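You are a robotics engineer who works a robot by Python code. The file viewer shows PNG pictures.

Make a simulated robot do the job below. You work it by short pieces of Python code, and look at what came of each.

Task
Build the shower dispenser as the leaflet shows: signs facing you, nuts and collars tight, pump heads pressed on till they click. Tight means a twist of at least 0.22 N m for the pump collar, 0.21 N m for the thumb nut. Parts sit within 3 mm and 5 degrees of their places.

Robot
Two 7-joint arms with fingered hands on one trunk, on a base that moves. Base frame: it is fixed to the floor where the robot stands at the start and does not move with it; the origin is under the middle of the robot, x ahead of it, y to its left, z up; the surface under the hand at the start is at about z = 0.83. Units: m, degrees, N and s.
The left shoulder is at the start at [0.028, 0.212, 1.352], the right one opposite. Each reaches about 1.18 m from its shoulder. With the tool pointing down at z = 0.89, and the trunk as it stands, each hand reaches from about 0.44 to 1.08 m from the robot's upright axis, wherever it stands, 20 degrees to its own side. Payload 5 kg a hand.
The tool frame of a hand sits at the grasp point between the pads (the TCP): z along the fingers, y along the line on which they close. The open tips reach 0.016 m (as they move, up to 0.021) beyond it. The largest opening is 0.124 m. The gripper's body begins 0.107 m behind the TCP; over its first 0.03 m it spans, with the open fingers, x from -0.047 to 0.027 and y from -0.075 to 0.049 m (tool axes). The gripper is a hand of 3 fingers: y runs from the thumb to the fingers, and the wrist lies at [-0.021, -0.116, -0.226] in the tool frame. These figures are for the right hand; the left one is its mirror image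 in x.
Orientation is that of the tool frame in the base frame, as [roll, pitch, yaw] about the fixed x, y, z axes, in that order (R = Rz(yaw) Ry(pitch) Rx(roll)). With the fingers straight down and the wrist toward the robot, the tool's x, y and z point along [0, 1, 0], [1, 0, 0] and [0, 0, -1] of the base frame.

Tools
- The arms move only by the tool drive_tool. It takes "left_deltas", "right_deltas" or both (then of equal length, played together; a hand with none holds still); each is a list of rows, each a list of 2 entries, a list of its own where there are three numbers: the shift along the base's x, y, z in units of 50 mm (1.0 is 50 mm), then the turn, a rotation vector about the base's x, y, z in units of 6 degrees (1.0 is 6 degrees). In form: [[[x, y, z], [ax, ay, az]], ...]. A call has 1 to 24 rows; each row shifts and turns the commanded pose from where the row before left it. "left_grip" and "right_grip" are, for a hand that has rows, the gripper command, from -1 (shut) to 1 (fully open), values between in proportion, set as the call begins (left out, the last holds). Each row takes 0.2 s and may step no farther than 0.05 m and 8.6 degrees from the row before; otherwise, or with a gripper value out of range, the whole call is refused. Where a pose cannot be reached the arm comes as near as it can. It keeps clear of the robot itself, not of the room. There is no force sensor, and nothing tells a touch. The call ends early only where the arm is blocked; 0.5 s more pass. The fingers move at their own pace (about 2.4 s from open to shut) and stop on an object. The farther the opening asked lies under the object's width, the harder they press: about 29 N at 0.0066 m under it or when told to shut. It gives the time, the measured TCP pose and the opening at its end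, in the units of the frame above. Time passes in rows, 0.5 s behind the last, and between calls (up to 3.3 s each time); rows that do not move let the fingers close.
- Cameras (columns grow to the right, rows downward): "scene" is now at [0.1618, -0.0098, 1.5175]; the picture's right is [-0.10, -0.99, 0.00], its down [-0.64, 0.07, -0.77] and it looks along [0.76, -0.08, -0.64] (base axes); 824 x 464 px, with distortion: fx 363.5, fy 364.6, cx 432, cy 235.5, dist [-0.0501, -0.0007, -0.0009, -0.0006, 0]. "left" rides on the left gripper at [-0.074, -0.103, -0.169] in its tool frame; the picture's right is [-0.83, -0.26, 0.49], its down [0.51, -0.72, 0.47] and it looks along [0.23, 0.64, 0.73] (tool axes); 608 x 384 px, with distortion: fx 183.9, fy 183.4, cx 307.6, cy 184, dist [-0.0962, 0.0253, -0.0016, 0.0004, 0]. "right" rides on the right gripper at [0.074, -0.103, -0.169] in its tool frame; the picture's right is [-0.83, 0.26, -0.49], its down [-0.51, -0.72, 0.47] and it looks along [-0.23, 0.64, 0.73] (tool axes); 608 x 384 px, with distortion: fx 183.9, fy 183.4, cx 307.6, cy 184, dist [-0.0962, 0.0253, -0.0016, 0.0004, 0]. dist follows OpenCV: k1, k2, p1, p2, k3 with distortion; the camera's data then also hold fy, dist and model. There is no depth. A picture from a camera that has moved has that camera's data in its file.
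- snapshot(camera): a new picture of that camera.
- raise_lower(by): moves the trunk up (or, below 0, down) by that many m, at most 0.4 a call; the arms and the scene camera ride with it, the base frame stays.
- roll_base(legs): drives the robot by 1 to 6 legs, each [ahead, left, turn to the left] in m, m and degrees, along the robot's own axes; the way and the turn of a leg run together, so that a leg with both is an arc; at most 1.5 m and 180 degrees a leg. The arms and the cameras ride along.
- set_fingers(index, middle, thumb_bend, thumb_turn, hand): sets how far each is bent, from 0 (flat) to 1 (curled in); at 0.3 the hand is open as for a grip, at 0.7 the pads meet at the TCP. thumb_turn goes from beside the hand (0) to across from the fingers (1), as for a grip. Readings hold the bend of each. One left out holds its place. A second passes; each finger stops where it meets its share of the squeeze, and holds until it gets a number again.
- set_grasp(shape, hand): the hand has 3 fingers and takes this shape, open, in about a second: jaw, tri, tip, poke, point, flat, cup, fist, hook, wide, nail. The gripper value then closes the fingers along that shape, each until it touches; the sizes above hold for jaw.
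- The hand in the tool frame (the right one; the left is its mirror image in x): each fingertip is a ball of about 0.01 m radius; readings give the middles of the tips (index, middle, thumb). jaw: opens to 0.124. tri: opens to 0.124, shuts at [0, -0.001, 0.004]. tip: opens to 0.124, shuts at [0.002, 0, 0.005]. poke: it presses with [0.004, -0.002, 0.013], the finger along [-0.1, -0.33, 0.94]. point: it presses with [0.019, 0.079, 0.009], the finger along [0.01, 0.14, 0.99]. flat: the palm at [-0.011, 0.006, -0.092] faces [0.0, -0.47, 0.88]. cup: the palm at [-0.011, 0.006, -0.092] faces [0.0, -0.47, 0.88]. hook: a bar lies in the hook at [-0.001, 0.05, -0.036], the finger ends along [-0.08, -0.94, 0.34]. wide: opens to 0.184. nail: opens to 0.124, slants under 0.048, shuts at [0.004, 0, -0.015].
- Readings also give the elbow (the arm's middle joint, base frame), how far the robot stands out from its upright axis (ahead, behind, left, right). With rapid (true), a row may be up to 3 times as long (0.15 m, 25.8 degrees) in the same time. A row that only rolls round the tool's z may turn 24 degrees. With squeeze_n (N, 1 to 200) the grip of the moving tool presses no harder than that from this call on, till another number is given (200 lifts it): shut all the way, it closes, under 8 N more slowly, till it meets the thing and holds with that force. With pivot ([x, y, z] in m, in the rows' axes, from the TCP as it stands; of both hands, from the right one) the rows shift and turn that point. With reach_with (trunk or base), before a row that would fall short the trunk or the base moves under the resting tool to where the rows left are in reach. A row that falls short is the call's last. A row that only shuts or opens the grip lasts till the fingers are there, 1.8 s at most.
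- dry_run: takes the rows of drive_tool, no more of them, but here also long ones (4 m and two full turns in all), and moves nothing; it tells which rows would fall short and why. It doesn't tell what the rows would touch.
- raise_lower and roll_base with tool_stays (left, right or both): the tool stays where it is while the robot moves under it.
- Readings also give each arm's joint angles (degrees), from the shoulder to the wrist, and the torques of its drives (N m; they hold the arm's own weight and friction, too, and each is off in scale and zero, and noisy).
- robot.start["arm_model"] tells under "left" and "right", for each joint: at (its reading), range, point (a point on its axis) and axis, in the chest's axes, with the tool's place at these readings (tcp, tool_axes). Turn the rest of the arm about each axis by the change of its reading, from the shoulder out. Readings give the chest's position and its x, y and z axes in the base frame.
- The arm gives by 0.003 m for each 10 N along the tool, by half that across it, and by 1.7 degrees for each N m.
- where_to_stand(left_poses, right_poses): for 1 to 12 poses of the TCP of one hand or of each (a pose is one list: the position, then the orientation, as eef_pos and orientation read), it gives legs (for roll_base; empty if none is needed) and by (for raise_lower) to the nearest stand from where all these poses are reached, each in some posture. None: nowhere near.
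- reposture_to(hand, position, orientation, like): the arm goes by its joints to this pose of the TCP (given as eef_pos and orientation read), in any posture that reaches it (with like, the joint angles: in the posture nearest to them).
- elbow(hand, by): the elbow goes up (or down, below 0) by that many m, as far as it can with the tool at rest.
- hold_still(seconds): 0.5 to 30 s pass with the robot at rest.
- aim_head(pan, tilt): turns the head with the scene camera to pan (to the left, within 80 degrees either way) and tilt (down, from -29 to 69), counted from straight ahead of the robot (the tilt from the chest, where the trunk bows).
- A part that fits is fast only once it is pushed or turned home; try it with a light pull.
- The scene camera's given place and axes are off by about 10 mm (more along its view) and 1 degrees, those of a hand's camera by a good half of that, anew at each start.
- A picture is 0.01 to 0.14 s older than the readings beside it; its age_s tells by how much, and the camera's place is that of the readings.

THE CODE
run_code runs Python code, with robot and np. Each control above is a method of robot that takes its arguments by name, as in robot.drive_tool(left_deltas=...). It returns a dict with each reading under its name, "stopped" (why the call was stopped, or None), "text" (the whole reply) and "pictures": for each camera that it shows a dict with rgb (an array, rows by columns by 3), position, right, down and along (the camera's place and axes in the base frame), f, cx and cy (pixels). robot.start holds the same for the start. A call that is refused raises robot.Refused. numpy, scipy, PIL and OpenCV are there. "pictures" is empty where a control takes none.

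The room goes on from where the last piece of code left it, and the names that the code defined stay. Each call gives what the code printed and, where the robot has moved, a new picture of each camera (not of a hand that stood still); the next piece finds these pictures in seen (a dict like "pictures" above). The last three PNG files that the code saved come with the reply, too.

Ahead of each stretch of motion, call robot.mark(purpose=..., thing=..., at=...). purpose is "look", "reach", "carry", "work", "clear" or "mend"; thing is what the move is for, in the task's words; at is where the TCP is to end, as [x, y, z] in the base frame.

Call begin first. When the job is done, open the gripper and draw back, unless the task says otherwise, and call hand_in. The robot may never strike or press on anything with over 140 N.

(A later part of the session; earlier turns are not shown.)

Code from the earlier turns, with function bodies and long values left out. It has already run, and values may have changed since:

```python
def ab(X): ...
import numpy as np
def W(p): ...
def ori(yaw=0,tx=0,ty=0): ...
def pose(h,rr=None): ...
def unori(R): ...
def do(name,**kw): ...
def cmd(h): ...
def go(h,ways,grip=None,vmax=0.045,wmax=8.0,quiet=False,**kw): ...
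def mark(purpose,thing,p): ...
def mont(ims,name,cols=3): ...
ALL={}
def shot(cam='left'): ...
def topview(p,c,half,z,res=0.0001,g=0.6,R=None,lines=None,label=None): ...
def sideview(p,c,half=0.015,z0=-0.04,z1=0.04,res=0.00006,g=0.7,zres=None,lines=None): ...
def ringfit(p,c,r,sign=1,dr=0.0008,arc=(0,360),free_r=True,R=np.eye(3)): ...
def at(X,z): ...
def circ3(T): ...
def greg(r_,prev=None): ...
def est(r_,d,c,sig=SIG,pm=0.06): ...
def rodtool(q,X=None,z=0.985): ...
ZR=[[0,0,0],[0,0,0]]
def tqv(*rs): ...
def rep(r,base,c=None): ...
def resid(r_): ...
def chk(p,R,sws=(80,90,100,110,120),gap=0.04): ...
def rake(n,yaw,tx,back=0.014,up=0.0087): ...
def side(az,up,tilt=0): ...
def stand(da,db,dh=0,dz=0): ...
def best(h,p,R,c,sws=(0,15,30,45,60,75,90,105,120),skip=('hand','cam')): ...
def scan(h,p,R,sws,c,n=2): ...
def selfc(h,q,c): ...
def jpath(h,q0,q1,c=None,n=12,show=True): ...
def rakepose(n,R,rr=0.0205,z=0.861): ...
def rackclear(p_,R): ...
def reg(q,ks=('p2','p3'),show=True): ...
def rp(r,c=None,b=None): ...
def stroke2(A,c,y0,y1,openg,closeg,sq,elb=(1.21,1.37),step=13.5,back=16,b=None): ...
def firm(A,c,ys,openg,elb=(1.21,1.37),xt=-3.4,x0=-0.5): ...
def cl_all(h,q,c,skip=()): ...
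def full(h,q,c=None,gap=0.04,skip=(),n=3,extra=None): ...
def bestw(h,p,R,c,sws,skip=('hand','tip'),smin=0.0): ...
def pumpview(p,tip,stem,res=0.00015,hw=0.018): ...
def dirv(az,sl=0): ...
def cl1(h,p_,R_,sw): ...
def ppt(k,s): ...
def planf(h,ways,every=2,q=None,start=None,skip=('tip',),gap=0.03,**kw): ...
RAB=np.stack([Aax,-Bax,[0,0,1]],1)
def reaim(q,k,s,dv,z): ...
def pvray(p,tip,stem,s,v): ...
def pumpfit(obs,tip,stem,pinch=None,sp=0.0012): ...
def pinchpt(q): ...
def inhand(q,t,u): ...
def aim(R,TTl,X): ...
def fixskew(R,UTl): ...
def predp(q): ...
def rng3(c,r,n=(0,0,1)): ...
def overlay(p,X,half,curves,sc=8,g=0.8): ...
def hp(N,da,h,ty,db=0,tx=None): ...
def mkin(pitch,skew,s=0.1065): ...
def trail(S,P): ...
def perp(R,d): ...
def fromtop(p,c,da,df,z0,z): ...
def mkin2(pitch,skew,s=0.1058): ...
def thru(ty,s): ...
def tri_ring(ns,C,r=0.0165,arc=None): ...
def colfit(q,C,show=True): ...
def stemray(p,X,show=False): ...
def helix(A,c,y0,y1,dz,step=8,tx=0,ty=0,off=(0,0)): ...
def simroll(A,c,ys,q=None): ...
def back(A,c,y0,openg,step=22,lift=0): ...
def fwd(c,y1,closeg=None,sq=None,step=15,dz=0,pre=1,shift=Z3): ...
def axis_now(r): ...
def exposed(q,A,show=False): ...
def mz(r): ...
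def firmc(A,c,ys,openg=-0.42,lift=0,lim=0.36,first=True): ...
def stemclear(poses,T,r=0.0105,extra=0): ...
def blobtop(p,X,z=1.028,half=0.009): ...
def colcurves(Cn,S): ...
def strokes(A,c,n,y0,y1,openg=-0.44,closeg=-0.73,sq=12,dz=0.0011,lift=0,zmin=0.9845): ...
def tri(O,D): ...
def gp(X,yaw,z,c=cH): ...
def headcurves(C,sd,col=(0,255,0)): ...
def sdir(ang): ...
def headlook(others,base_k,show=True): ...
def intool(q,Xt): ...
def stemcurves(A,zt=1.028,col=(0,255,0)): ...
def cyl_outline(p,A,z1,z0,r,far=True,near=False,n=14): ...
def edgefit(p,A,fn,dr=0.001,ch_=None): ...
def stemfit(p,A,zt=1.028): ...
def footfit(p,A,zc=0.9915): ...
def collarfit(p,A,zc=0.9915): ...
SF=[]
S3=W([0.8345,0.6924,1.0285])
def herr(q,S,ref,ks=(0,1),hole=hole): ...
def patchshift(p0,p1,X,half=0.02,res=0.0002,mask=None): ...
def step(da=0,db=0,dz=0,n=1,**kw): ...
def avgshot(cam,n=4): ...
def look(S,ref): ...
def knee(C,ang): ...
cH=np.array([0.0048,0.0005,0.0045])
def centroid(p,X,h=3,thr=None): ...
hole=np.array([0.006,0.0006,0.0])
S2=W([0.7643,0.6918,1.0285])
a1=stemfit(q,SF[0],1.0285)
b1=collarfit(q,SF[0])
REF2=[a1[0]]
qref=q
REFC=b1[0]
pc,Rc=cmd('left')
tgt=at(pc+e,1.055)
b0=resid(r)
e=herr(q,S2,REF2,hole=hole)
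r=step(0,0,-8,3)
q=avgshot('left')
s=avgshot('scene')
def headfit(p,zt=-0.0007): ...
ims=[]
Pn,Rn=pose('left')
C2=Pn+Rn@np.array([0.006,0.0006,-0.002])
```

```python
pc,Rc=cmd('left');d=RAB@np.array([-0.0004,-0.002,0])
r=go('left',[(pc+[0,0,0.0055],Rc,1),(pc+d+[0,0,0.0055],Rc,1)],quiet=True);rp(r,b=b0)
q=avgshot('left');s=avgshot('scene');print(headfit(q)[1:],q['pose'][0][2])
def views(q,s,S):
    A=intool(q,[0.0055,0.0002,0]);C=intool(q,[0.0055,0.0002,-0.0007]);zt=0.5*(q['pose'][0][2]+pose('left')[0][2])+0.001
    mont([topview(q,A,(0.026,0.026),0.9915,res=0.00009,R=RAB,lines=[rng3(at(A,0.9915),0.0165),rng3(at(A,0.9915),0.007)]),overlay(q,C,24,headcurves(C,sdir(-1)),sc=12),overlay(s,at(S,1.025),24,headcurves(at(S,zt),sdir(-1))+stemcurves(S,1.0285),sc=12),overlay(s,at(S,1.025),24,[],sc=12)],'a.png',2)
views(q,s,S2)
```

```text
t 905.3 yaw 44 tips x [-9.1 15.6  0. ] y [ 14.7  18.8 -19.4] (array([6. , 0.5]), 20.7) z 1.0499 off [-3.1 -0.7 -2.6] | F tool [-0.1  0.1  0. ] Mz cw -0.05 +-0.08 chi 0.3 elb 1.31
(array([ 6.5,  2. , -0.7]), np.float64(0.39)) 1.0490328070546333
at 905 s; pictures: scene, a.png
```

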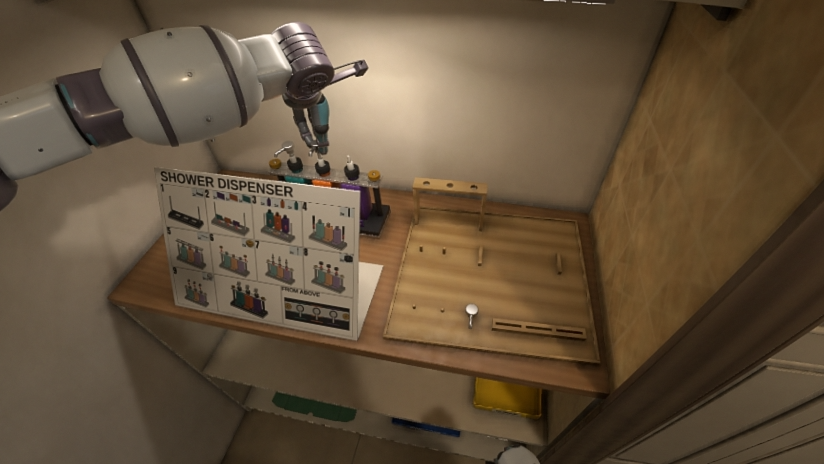

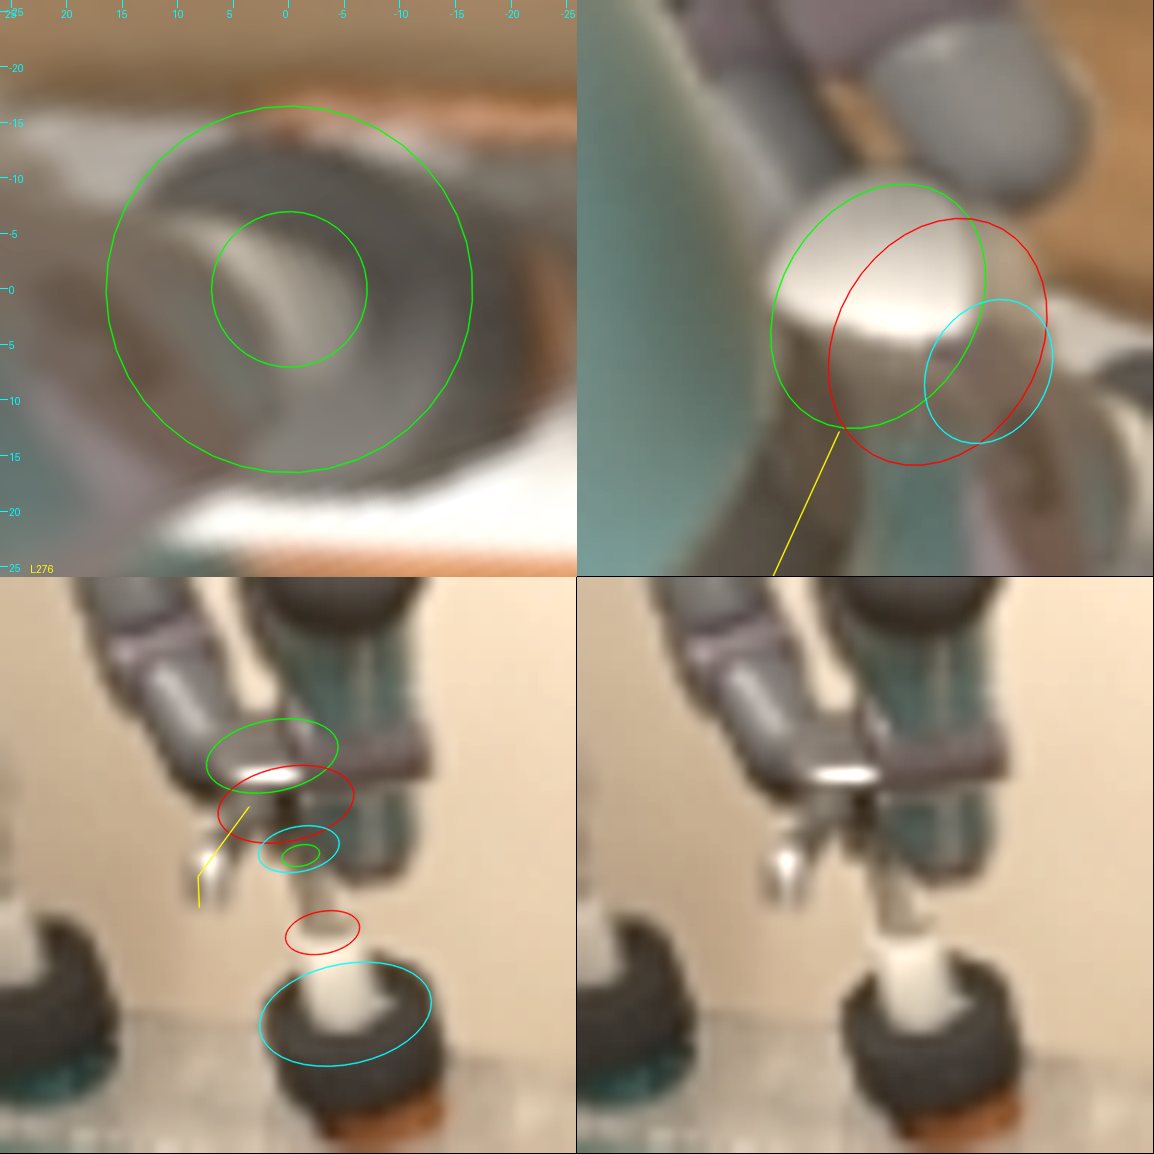

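```python
def dW(da,db,dz=0): return (W([da,db,dz])-W([0,0,0]))/1000
def step(da=0,db=0,dz=0,n=1,**kw):
    pc,Rc=cmd('left');r=go('left',[(pc+dW(da,db,dz),Rc,n)],quiet=True,**kw);rp(r,b=b0);print('   cmd z %.4f'%cmd('left')[0][2],np.round(unori(pose('left')[1]),1),r['stopped']);return r
print(ab(dW(0,1)))
pc,Rc=cmd('left');d=dW(0,-2.8)
r=go('left',[(pc+d+[0,0,0.001],Rc,1),(pc+d+[0,0,-0.0055],Rc,3)],quiet=True);rp(r,b=b0);print(cmd('left')[0][2])
q=avgshot('left');s=avgshot('scene');print(headfit(q)[1:],q['pose'][0][2]);views(q,s,S2)
```

```text
[-0.     0.001  0.   ]
t 906.6 yaw 44 tips x [-7.8 16.1  0. ] y [ 15.   18.9 -19.4] (array([6.9, 0.2]), 20.8) z 1.0450 off [-3.1 -0.1 -2. ] | F tool [ 0.4 -0.3  2.6] Mz cw 0.09 +-0.08 chi 5.2 elb 1.31
1.047
(array([ 6.9,  2.3, -0.7]), np.float64(0.43)) 1.0453309751966742
at 907 s; pictures: scene, left, a.png
```

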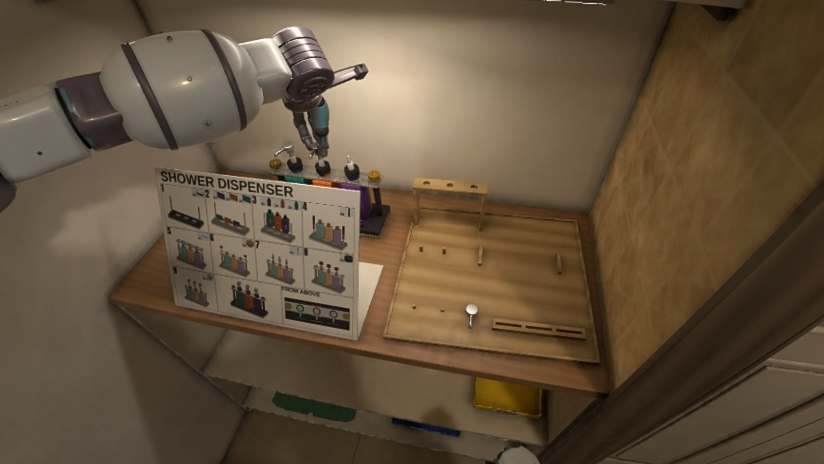

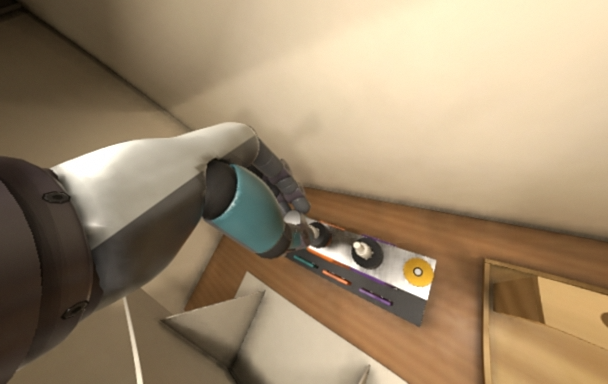

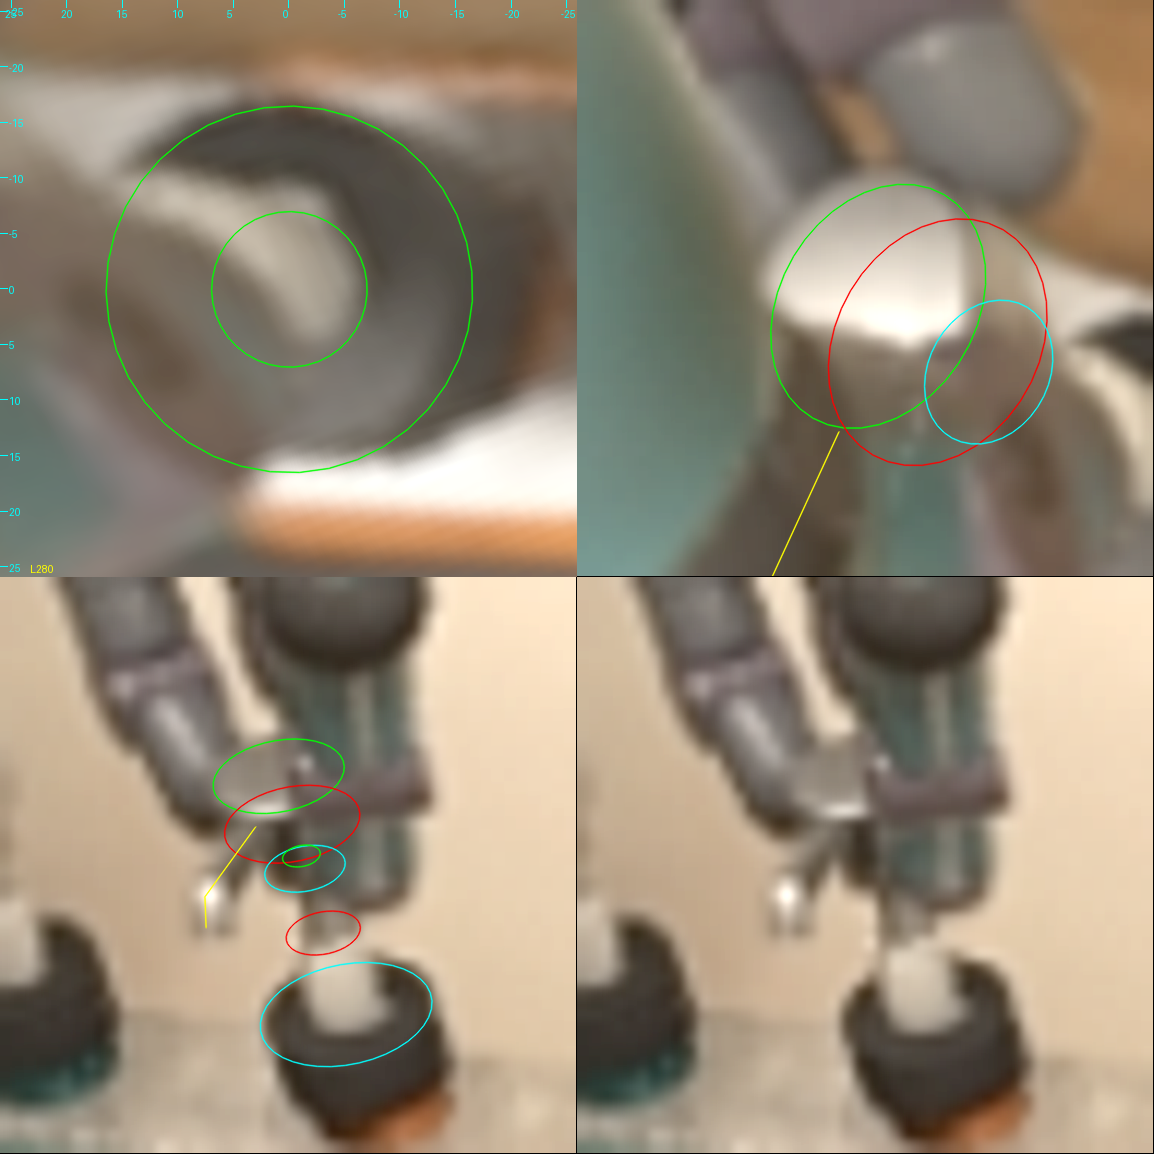

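```python
pc,Rc=cmd('left');cP=np.array([0.006,0.0006,0.0045]);y=unori(Rc)[0]-1.5
r=go('left',[(pc+Rc@cP-ori(y)@cP+dW(0,0,-5),ori(y),3)],grip=-0.88,squeeze_n=26,quiet=True);rp(r,b=b0)
for i in range(4):
    r=step(0,0,-3.5,1)
    if float(est(r,resid(r)-b0,cP).split(']')[0].split()[-1])>16: break
q=avgshot('left');s=avgshot('scene');print(headfit(q)[1:],q['pose'][0][2]);views(q,s,S2)
```

```text
t 907.5 yaw 43 tips x [-8.4 15.4 -0.9] y [ 13.9  19.1 -17.3] (array([6.9, 1.1]), 19.9) z 1.0431 off [-3.3 -2.   1.1] | F tool [-0.2  0.1  6.3] Mz cw -0.02 +-0.08 chi 0.4 elb 1.31
t 908.1 yaw 43 tips x [-8.4 15.4 -0.9] y [ 13.9  19.1 -17.3] (array([6.9, 1.1]), 19.9) z 1.0406 off [-4.3 -0.1  2.1] | F tool [-0.1  0.9 10.2] Mz cw -0.07 +-0.08 chi 3.6 elb 1.31
   cmd z 1.0385 [42.7 -0.8  0.1] None
t 908.5 yaw 43 tips x [-8.  15.4 -0.9] y [ 13.2  19.1 -17.3] (array([7.6, 0.8]), 19.9) z 1.0358 off [-2.7 -1.2  0.8] | F tool [1.1 0.4 9.5] Mz cw 0.05 +-0.08 chi 5.6 elb 1.30
   cmd z 1.0350 [42.7 -0.8  0.1] None
t 908.9 yaw 43 tips x [-8.  14.7 -0.9] y [ 13.2  19.3 -17.3] (array([7.5, 0.7]), 19.9) z 1.0355 off [-2.8 -0.9  4. ] | F tool [-0.   2.  14.4] Mz cw 0.03 +-0.08 chi 5.7 elb 1.30
   cmd z 1.0315 [42.7 -0.9  0.2] None
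t 909.5 yaw 43 tips x [-8.  14.7 -0.9] y [ 13.2  19.3 -17.3] (array([7.5, 0.7]), 19.9) z 1.0354 off [-4.1 -1.5  7.4] | F tool [ 1.1 -1.  19.7] Mz cw 0.09 +-0.08 chi 8.4 elb 1.30
   cmd z 1.0280 [42.8 -1.1  0.2] None
(array([ 7. ,  3. , -0.7]), np.float64(0.36)) 1.03566247552984
at 910 s; pictures: scene, left, a.png
```

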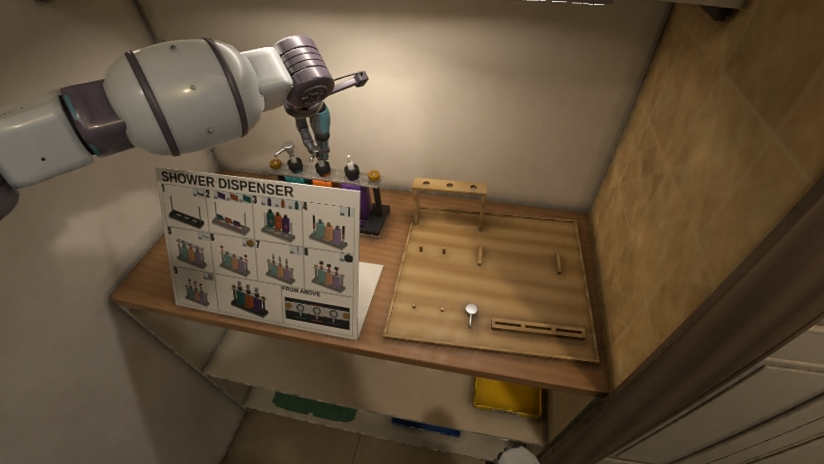

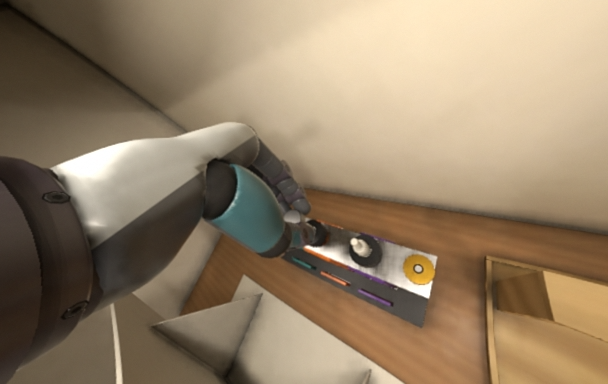

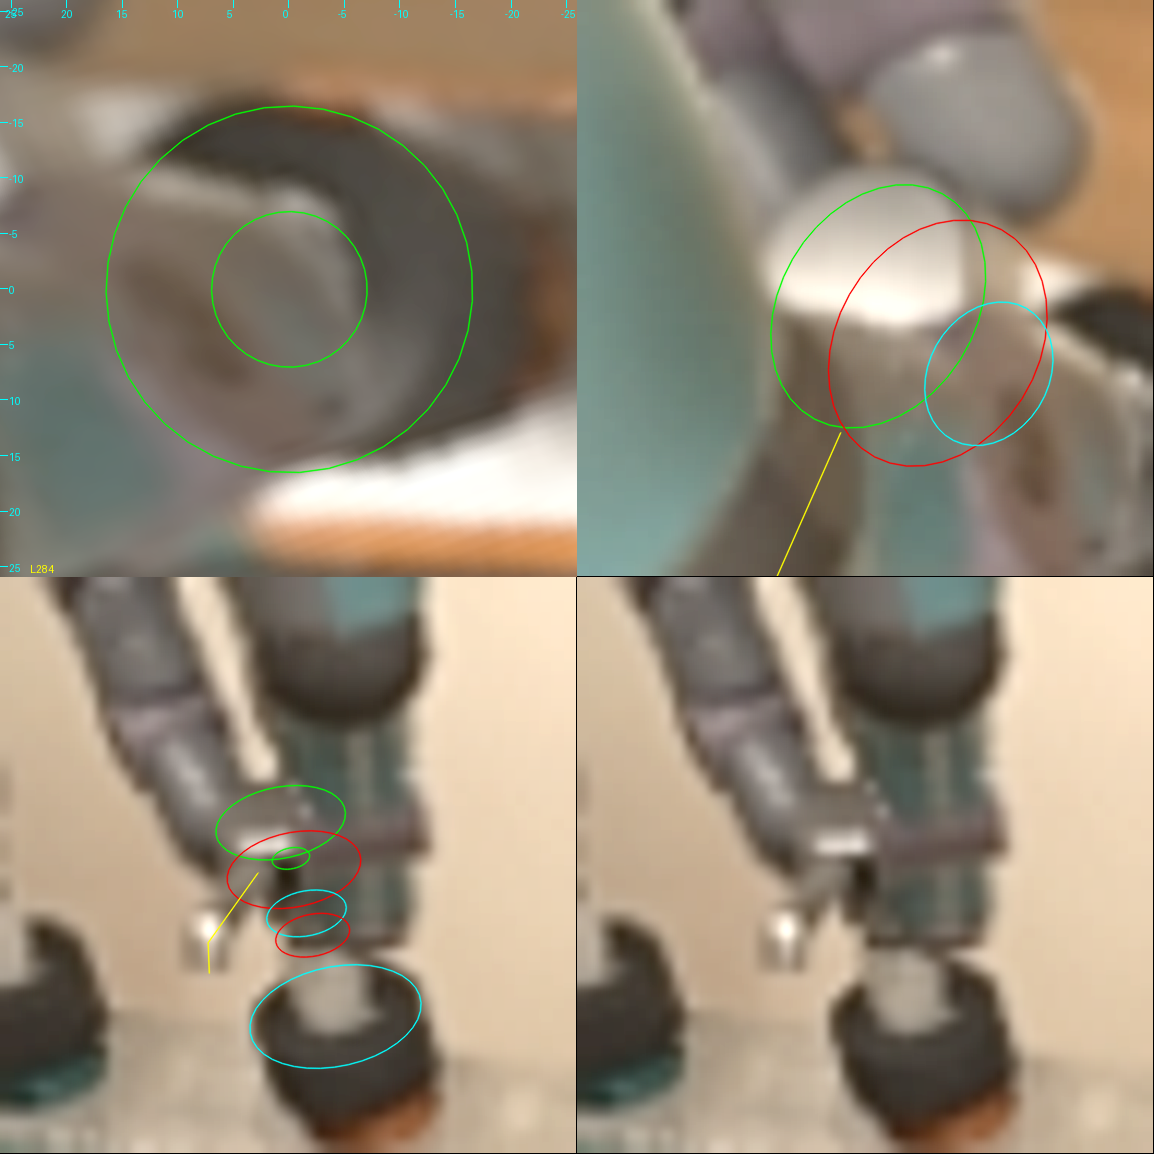

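```python
mark('clear','pump head',at(cmd('left')[0],1.06))
r=step(0,0,9,1)
r=do('drive_tool',left_deltas=[ZR],left_grip=-0.46);rp(r,b=b0);qo2=avgshot('left');so2=avgshot('scene')
p0,R0=cmd('left');YP=46
H2=W([0.3791,0.4562,0.858]);off=dW(2.8,1.8)
ways=[(at(p0,1.0605),R0,2),(W([0.715,0.68,1.058]),ori(42)),(W([0.60,0.645,1.046]),ori(41)),(W([0.48,0.615,1.025]),ori(41)),(W([0.405,0.52,0.95]),ori(43)),(gp(H2,YP,0.886,cH)+off,ori(YP))]
q_=planf('left',ways,every=3)
mont([sideview(ALL[n],at(S,1.02),half=0.025,z0=-0.045,z1=0.04,res=0.00012,zres=0.00012) for n,S in (('L250',S3),(qo2['name'],S2))],'a.png',2)
```

```text
t 910.2 yaw 43 tips x [-8.1 15.7  1.1] y [ 14.2  19.3 -17. ] (array([7. , 1.7]), 19.6) z 1.0383 off [-2.7 -0.7  1.3] | F tool [ 1.2 -0.   6.1] Mz cw 0.03 +-0.08 chi 1.7 elb 1.31
   cmd z 1.0370 [42.8 -0.8  0.1] None
t 911.7 yaw 43 tips x [-8.1 16.2  0.7] y [ 25.7  26.9 -28.1] (array([5.3, 0.3]), 28.8) z 1.0360 off [-2.1 -1.2 -1. ] | F tool [-0.1  1.4  1.3] Mz cw 0.13 +-0.08 chi 8.5 elb 1.31
0 [0.76  0.695 1.049] [42.  0. -0.] sw 91 j6 34 [(0.023, 'upshelf', 'drum'), (0.029, 'upshelf', 'neck')]
3 [0.715 0.68  1.058] [42.  0. -0.] sw 90 j6 30 [(0.013, 'upshelf', 'drum'), (0.028, 'upshelf', 'neck')]
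6 [0.6   0.645 1.046] [41.  0. -0.] sw 89 j6 22 [(0.037, 'upshelf', 'drum'), (0.058, 'upshelf', 'neck')]
9 [0.48  0.615 1.025] [41.  0. -0.] sw 88 j6 15 [(0.074, 'upshelf', 'drum'), (0.078, 'upshelf', 'fore')]
12 [0.424 0.544 0.969] [42.  0. -0.] sw 86 j6 10 [(0.084, 'leaflet', 'fore'), (0.113, 'leaflet', 'hand')]
15 [0.387 0.481 0.907] [45.  0. -0.] sw 84 j6 6 [(0.088, 'leaflet', 'fore'), (0.124, 'leaflet', 'elbow')]
16 [0.378 0.461 0.886] [46.  0. -0.] sw 83 j6 5 [(0.092, 'leaflet', 'fore'), (0.118, 'leaflet', 'elbow')]
rows 17 worst (0.011, 'upshelf', 'drum')
at 912 s; pictures: scene, left, a.png
```

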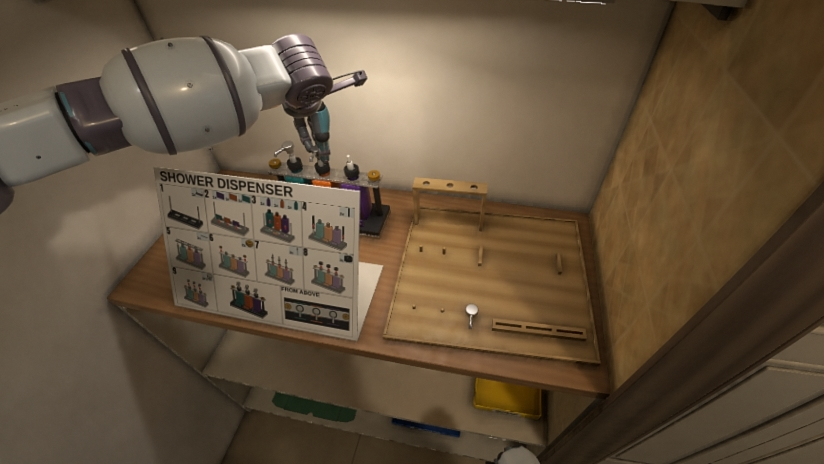

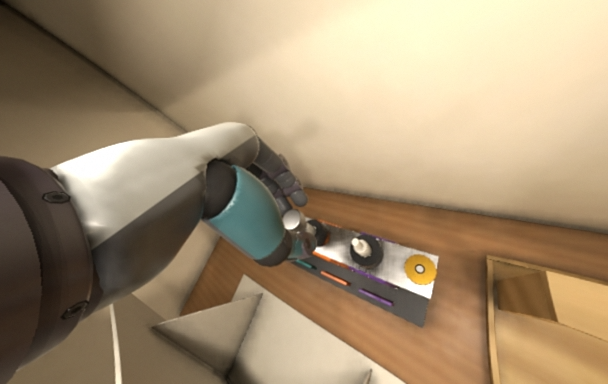

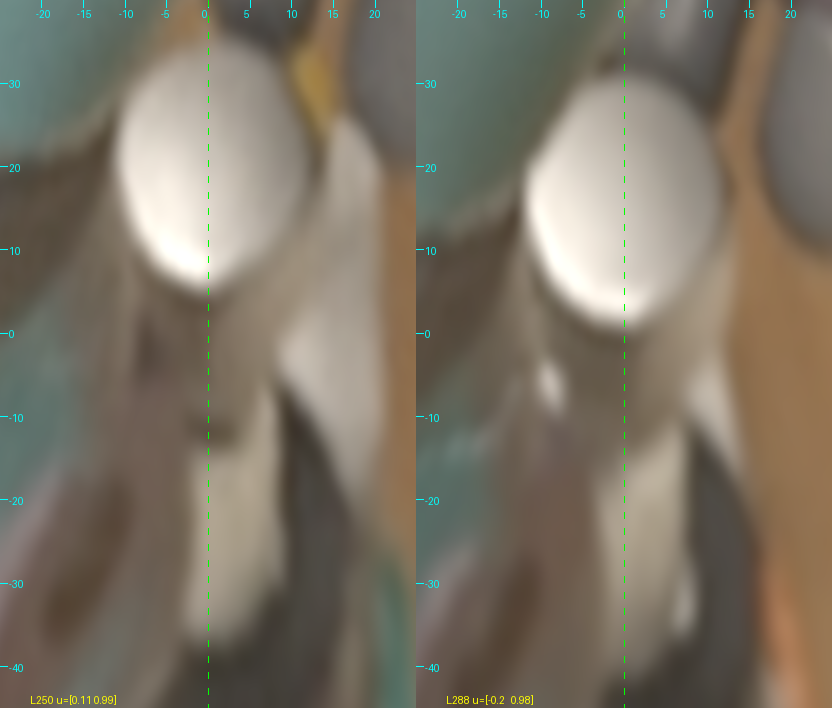

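```python
mark('reach','pump head',gp(H2,YP,0.859,cH))
r=go('left',ways);rp(r);q=avgshot('left')
X=H2
for it in range(1):
    c_,r_,sc=ringfit(q,X,0.0125,sign=0,dr=0.001,free_r=False);print(ab(c_).round(4),sc,(q['pose'][1].T@(c_-q['pose'][0])*1000).round(1))
print((q['pose'][1].T@(H2-q['pose'][0])*1000).round(1))
mont([overlay(q,X,30,headcurves(X,sdir(2.5)),sc=10),overlay(q,X,30,[],sc=10)],'a.png',2)
```

```text
t 915.6 stop None | left tcp [0.3752 0.4593 0.8843] ori [46.6 -0.8  0.4] gap 0.0361 sw 89 q [  87.    20.5 -104.2  113.3   42.8 -107.4  139. ] tq [35.11, -3.03, 17.77, 5.19, -0.93, -1.16, 0.38] (0.096, 'leaflet', 'fore')
   err mm [-3.  -1.8 -1.7] deg [-0.84  0.3   0.6 ]
t 915.6 yaw 47 tips x [-7.4 16.2  0.7] y [ 25.9  26.9 -28.1] (array([5.5, 0.2]), 28.7) z 0.8843 off [-3.  -1.8 -1.7] | F tool [0.2 0.1 0.9] Mz cw -0.08 +-0.09 chi 16.8 elb 1.21
[0.3804 0.4565 0.858 ] 0.3928807473702808 [ 5.5 -1.3 27.1]
[ 4.8 -2.5 27.1]
at 916 s; pictures: scene, left, a.png
```

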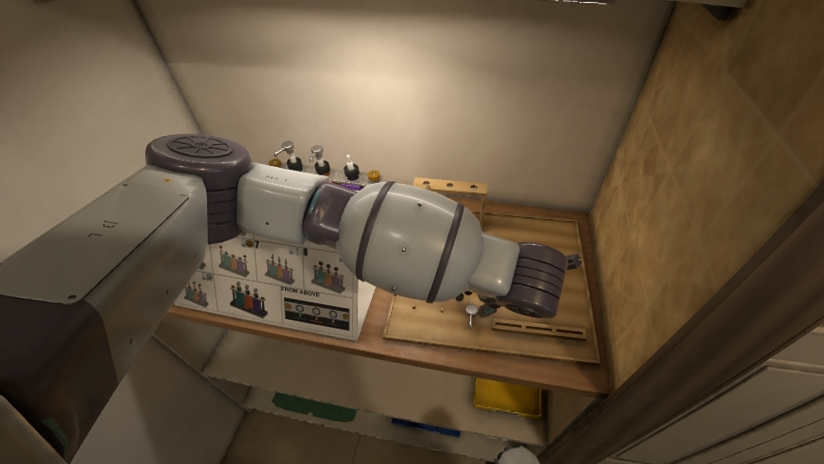

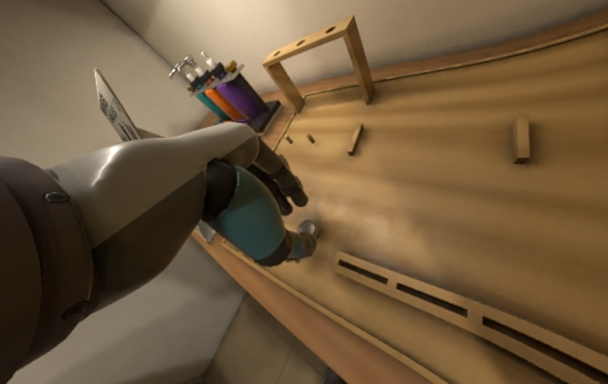

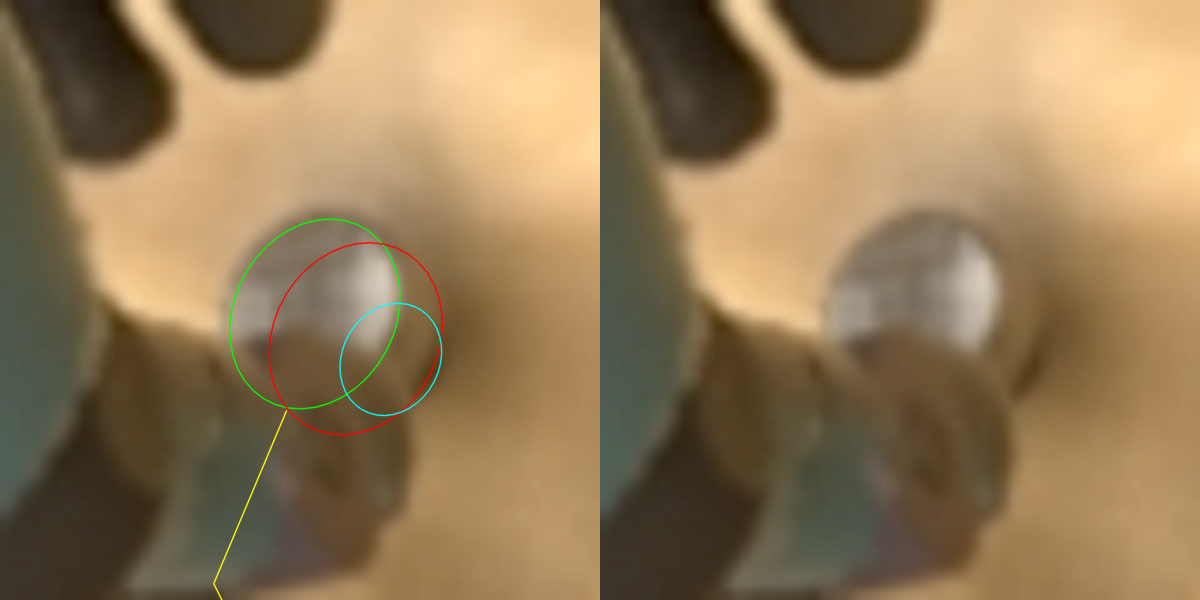

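```python
pc,Rc=cmd('left');tgt=at(pc+Rc@np.array([0,-0.002,0]),0.8605)
r=go('left',[(at(tgt,0.875),ori(YP),1),(tgt,ori(YP),2)],quiet=True);rp(r)
q=avgshot('left');print(headfit(q,q['pose'][0][2]-0.858)[1:],q['pose'][0][2]);X=intool(q,[0.0055,0.0002,0]);X[2]=0.858
mont([overlay(q,X,30,headcurves(X,sdir(2.5)),sc=10),overlay(q,X,30,[],sc=10)],'a.png',2)
```

```text
t 916.6 yaw 47 tips x [-7.4 16.2  0.7] y [ 25.9  26.9 -28.1] (array([5.5, 0.2]), 28.7) z 0.8578 off [-1.4 -1.2 -2.7] | F tool [-0.3  0.6 -0. ] Mz cw 0.01 +-0.09 chi 19.5 elb 1.20
(array([3.6, 1.4, 0.2]), np.float64(0.47)) 0.8582104750511428
at 917 s; pictures: scene, left, a.png
```

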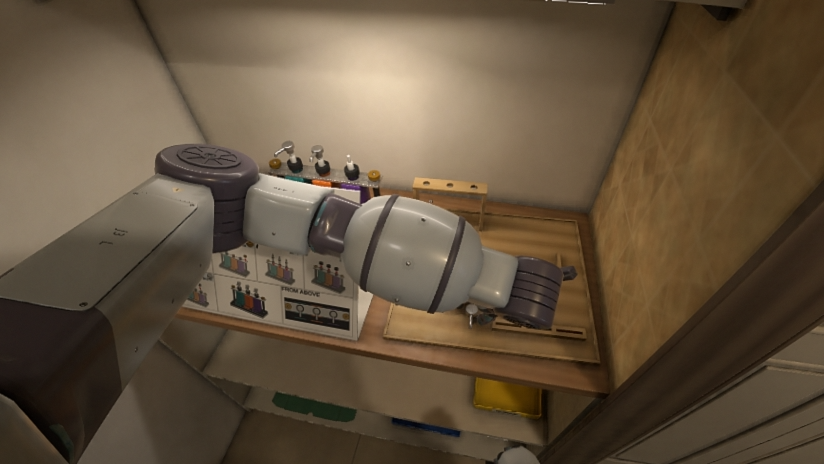

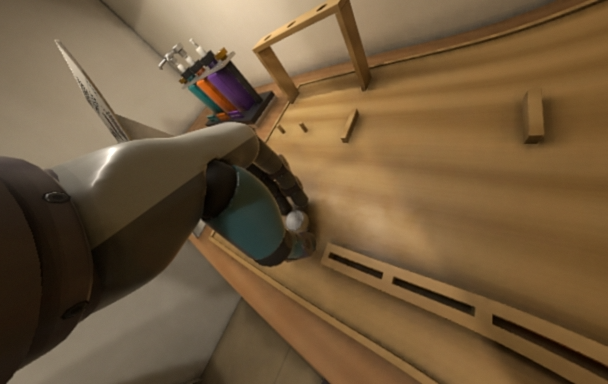

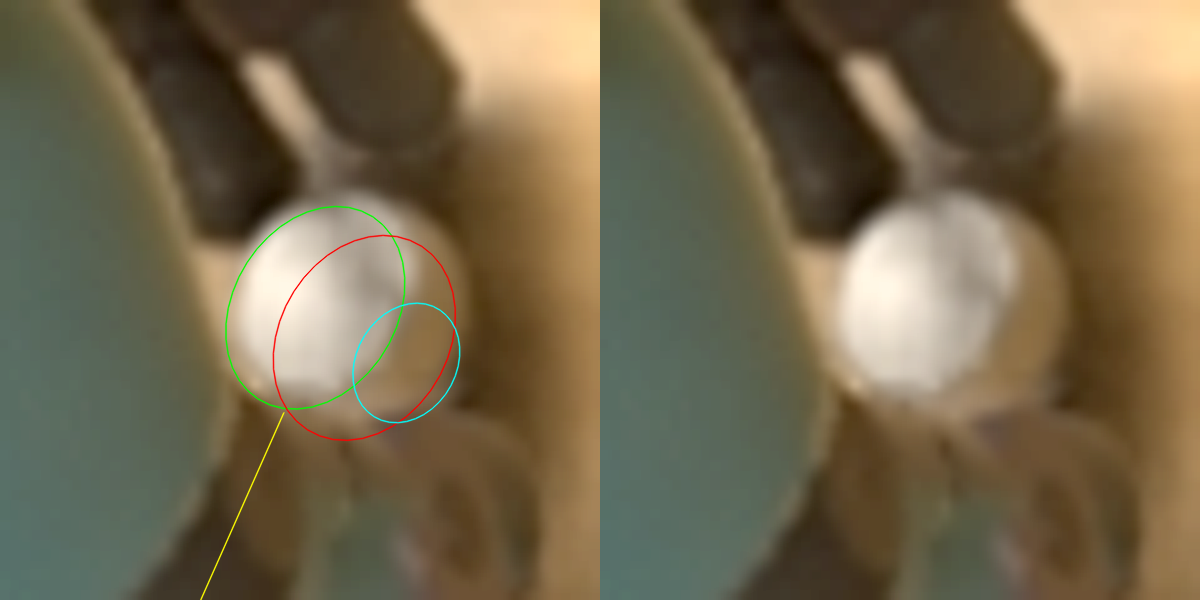

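```python
r=do('drive_tool',left_deltas=[ZR],left_grip=-0.88,squeeze_n=11);rp(r);ypick=unori(pose('left')[1])[0];qg=shot('left');print(ypick,qg['pose'][0][2])
assert 0.014<r['left_finger_gap']<0.021,r['left_finger_gap']
YQ=round(ypick-3.5-1.2,1);p0=cmd('left')[0]
V2=W([0.688,0.657,1.056])
ways=[(at(p0,0.885),ori(YP),2),(W([0.41,0.53,0.965]),ori(44)),(W([0.49,0.615,1.028]),ori(YQ)),(W([0.60,0.642,1.05]),ori(YQ)),(W([0.655,0.652,1.055]),ori(YQ)),(V2,ori(YQ),2)]
mark('carry','pump head',at(SF[0],1.04))
r=go('left',ways);rp(r);q=avgshot('left');s=avgshot('scene')
a=stemfit(q,SF[0],1.0285);b=collarfit(q,SF[0]);print(ab(a[0]).round(4),a[1:],ab(b[0]).round(4),b[1:],headfit(q)[1:])
C=intool(q,[0.0055,0.0002,-0.0005]);Pn,Rn=pose('left');C2=Pn+Rn@np.array([0.0055,0.0002,-0.0005])
mont([overlay(q,C,30,headcurves(C,sdir(-1)),sc=10),overlay(q,at(a[0],1.015),24,stemcurves(a[0],1.0285),sc=12),overlay(s,C2,24,headcurves(C2,sdir(-1))+headcurves(at(S2,1.038),sdir(-1)),sc=12),overlay(s,at(S3,1.03),24,headcurves(at(S3,1.041),sdir(-1))+headcurves(at(S2,1.038),sdir(-1)),sc=12)],'a.png',2)
```

```text
t 918.0 yaw 47 tips x [-9.9 16.2 -0.5] y [ 15.5  16.6 -20.7] (array([ 3.8, -0.3]), 20.9) z 0.8577 off [-1.3 -1.2 -2.8] | F tool [ 0.2 -0.3 -1.3] Mz cw -0.07 +-0.09 chi 13.4 elb 1.20
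46.50314169313827 0.8581639325296981
t 921.5 stop None | left tcp [0.6864 0.6552 1.0532] ori [42.4 -0.4  0.3] gap 0.0172 sw 95 q [103.2  49.2 -98.1 102.4  50.2 -84.7  97. ] tq [38.77, -2.6, 20.85, 1.06, -1.49, -0.46, 0.49] (0.026, 'upshelf', 'wrist')
   err mm [-1.6 -1.8 -2.8] deg [-0.5   0.05  0.6 ]
t 921.5 yaw 42 tips x [-9.5 16.2 -0.7] y [ 16.1  16.6 -21.1] (array([ 3.7, -0.4]), 21.1) z 1.0532 off [-1.6 -1.8 -2.8] | F tool [-0.3 -0.2 -0.4] Mz cw -0.12 +-0.08 chi 1.4 elb 1.34
[0.6912 0.6901 1.0285] (np.float64(-0.25490389986579615), np.float64(0.788717144833679)) [0.6912 0.6905 0.9915] (np.float64(0.34671023095186887), np.float64(0.41317172922579876)) (array([ 3.2,  0.5, -0.7]), np.float64(0.68))
at 921 s; pictures: scene, left, a.png
```

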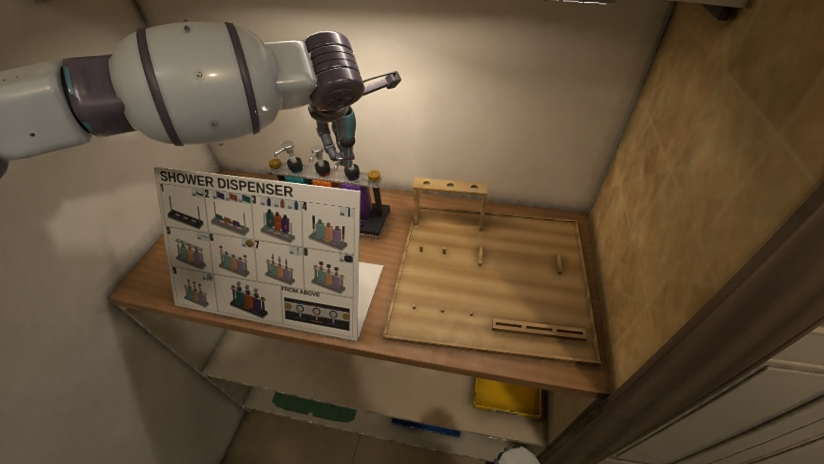

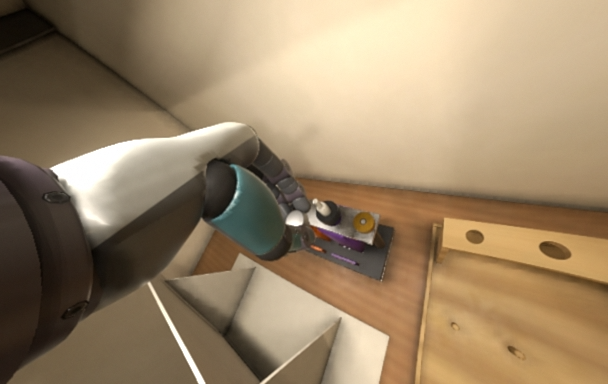

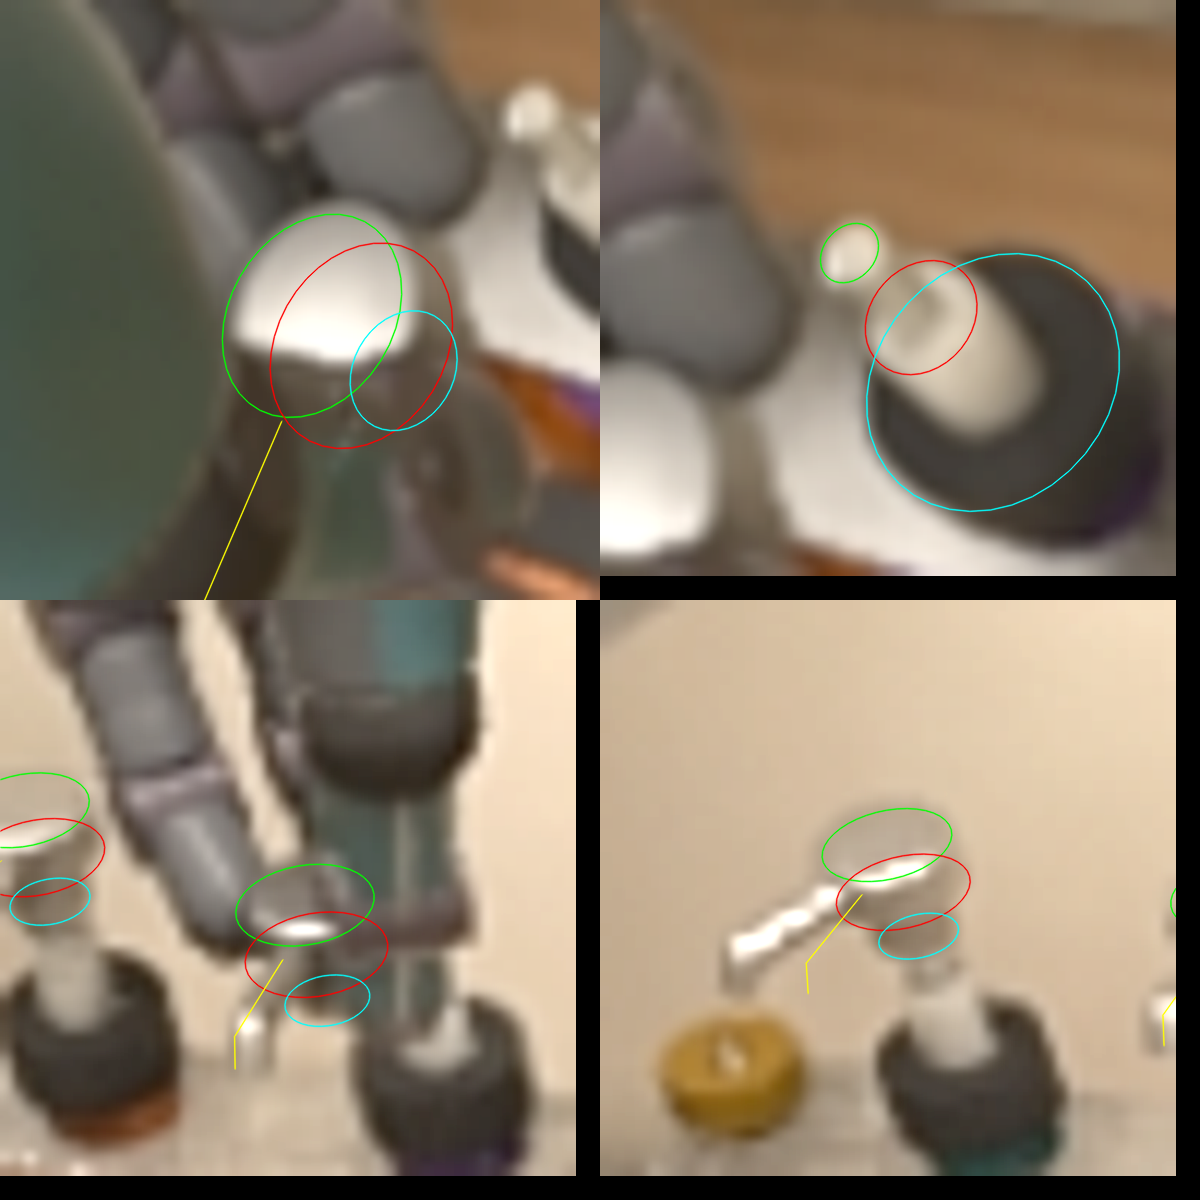

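```python
hole=np.array([0.0036,0.0,0.0]);S1=W([0.6912,0.6902,1.0285]);qref=q
e=S1-intool(q,hole);e[2]=0;e+=dW(0.4,-0.6)
pc,Rc=cmd('left');y=unori(Rc)[0]-2;tgt=at(pc+e+Rc@hole-ori(y)@hole,1.055)
r=go('left',[(at(pc+0.7*e,1.056),ori(y+0.6),1),(tgt,ori(y),1)],quiet=True);rp(r);b0=resid(r);q=avgshot('left');s=avgshot('scene')
print('nut',patchshift(qref,q,W([0.6355,0.688,0.985]),half=0.016),(ab(S1-intool(q,hole))*1000).round(1),headfit(q)[1:])
def views(q,s,S,hole=np.array([0.0055,0.0002,0])):
    A=intool(q,hole);C=intool(q,hole+[0,0,-0.0007]);zt=0.5*(q['pose'][0][2]+pose('left')[0][2])+0.001
    mont([topview(q,A,(0.026,0.026),0.9915,res=0.00009,R=RAB,lines=[rng3(at(A,0.9915),0.0165),rng3(at(A,0.9915),0.007)]),overlay(q,C,24,headcurves(C,sdir(-1)),sc=12),overlay(s,at(S,1.025),24,headcurves(at(S,zt),sdir(-1))+stemcurves(S,1.0285),sc=12),overlay(s,at(S,1.025),24,[],sc=12)],'a.png',2)
views(q,s,S1,hole)
```

```text
t 922.3 yaw 41 tips x [-7.4 16.2 -1.1] y [ 16.   16.6 -20.1] (array([ 4.8, -0.5]), 20.5) z 1.0532 off [-2.9 -0.4 -1.8] | F tool [-0.6  0.5  1.1] Mz cw -0.05 +-0.08 chi 1.3 elb 1.34
nut (array([ 0.55, -1.23]), np.float64(0.76)) [  0.2   0.4 -26.1] (array([ 3.6,  0.4, -0.7]), np.float64(0.47))
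at 922 s; pictures: scene, left, a.png
```

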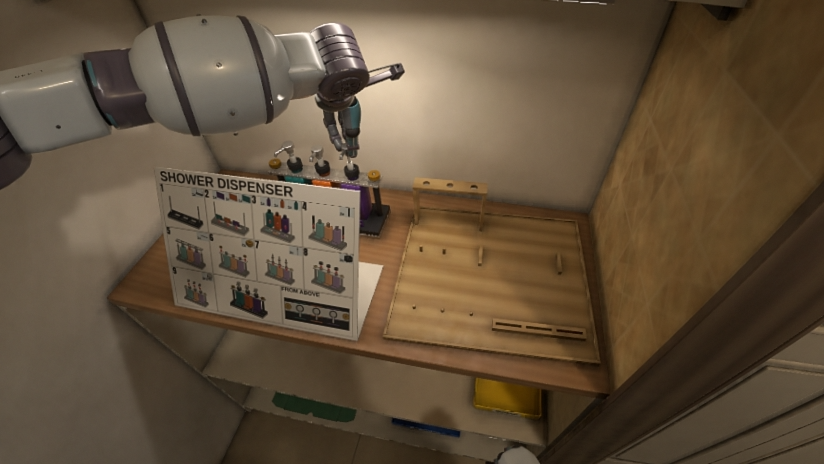

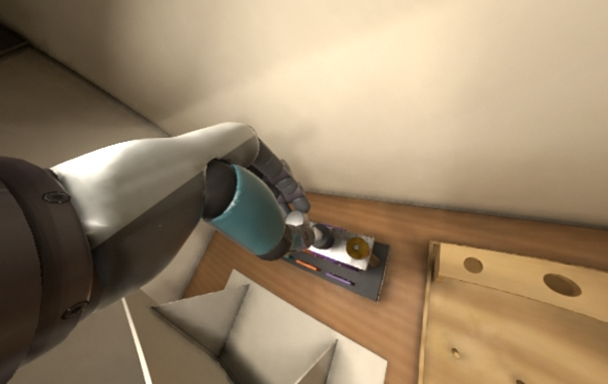

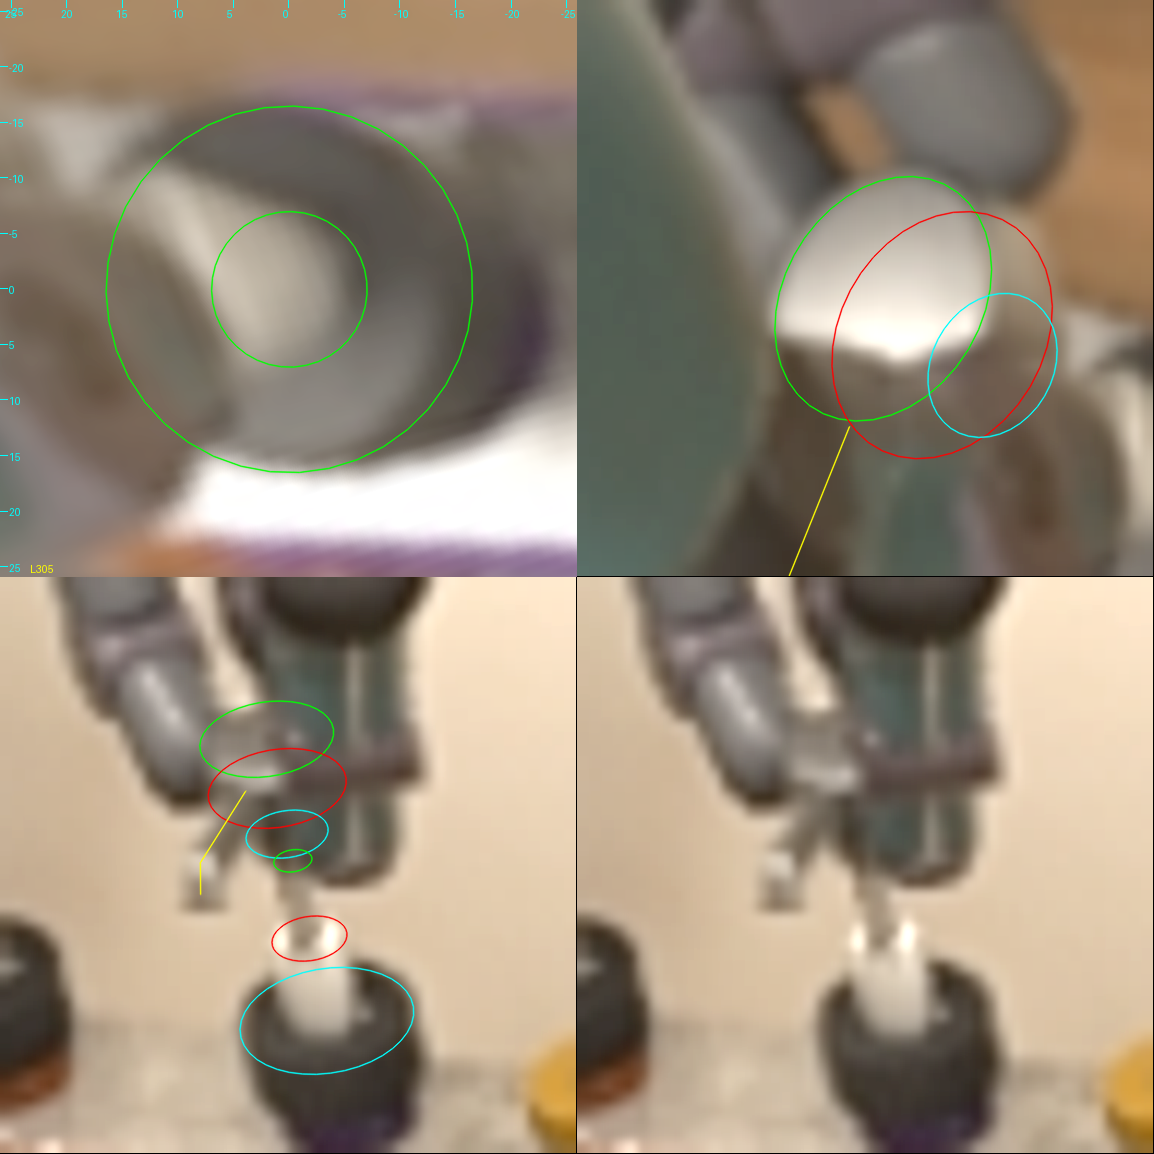

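```python
mark('work','pump head',at(cmd('left')[0],1.036))
pc,Rc=cmd('left');d=dW(0.9,-0.2)
r=go('left',[(pc+d+[0,0,-0.0015],Rc,1),(pc+d+[0,0,-0.0075],Rc,2)],quiet=True);rp(r,b=b0);print(cmd('left')[0][2])
q=avgshot('left');s=avgshot('scene');print(headfit(q)[1:],q['pose'][0][2]);views(q,s,S1,hole)
```

```text
t 923.5 yaw 41 tips x [-7.4 16.  -1.6] y [ 16.   15.4 -21.7] (array([ 3.9, -1.6]), 20.9) z 1.0459 off [-0.9 -0.8 -1.6] | F tool [ 1.  -0.2  1.9] Mz cw -0.07 +-0.08 chi 4.5 elb 1.34
1.0474999999999999
(array([ 3.5,  0.5, -0.7]), np.float64(0.44)) 1.0454345382579464
at 923 s; pictures: scene, left, a.png
```

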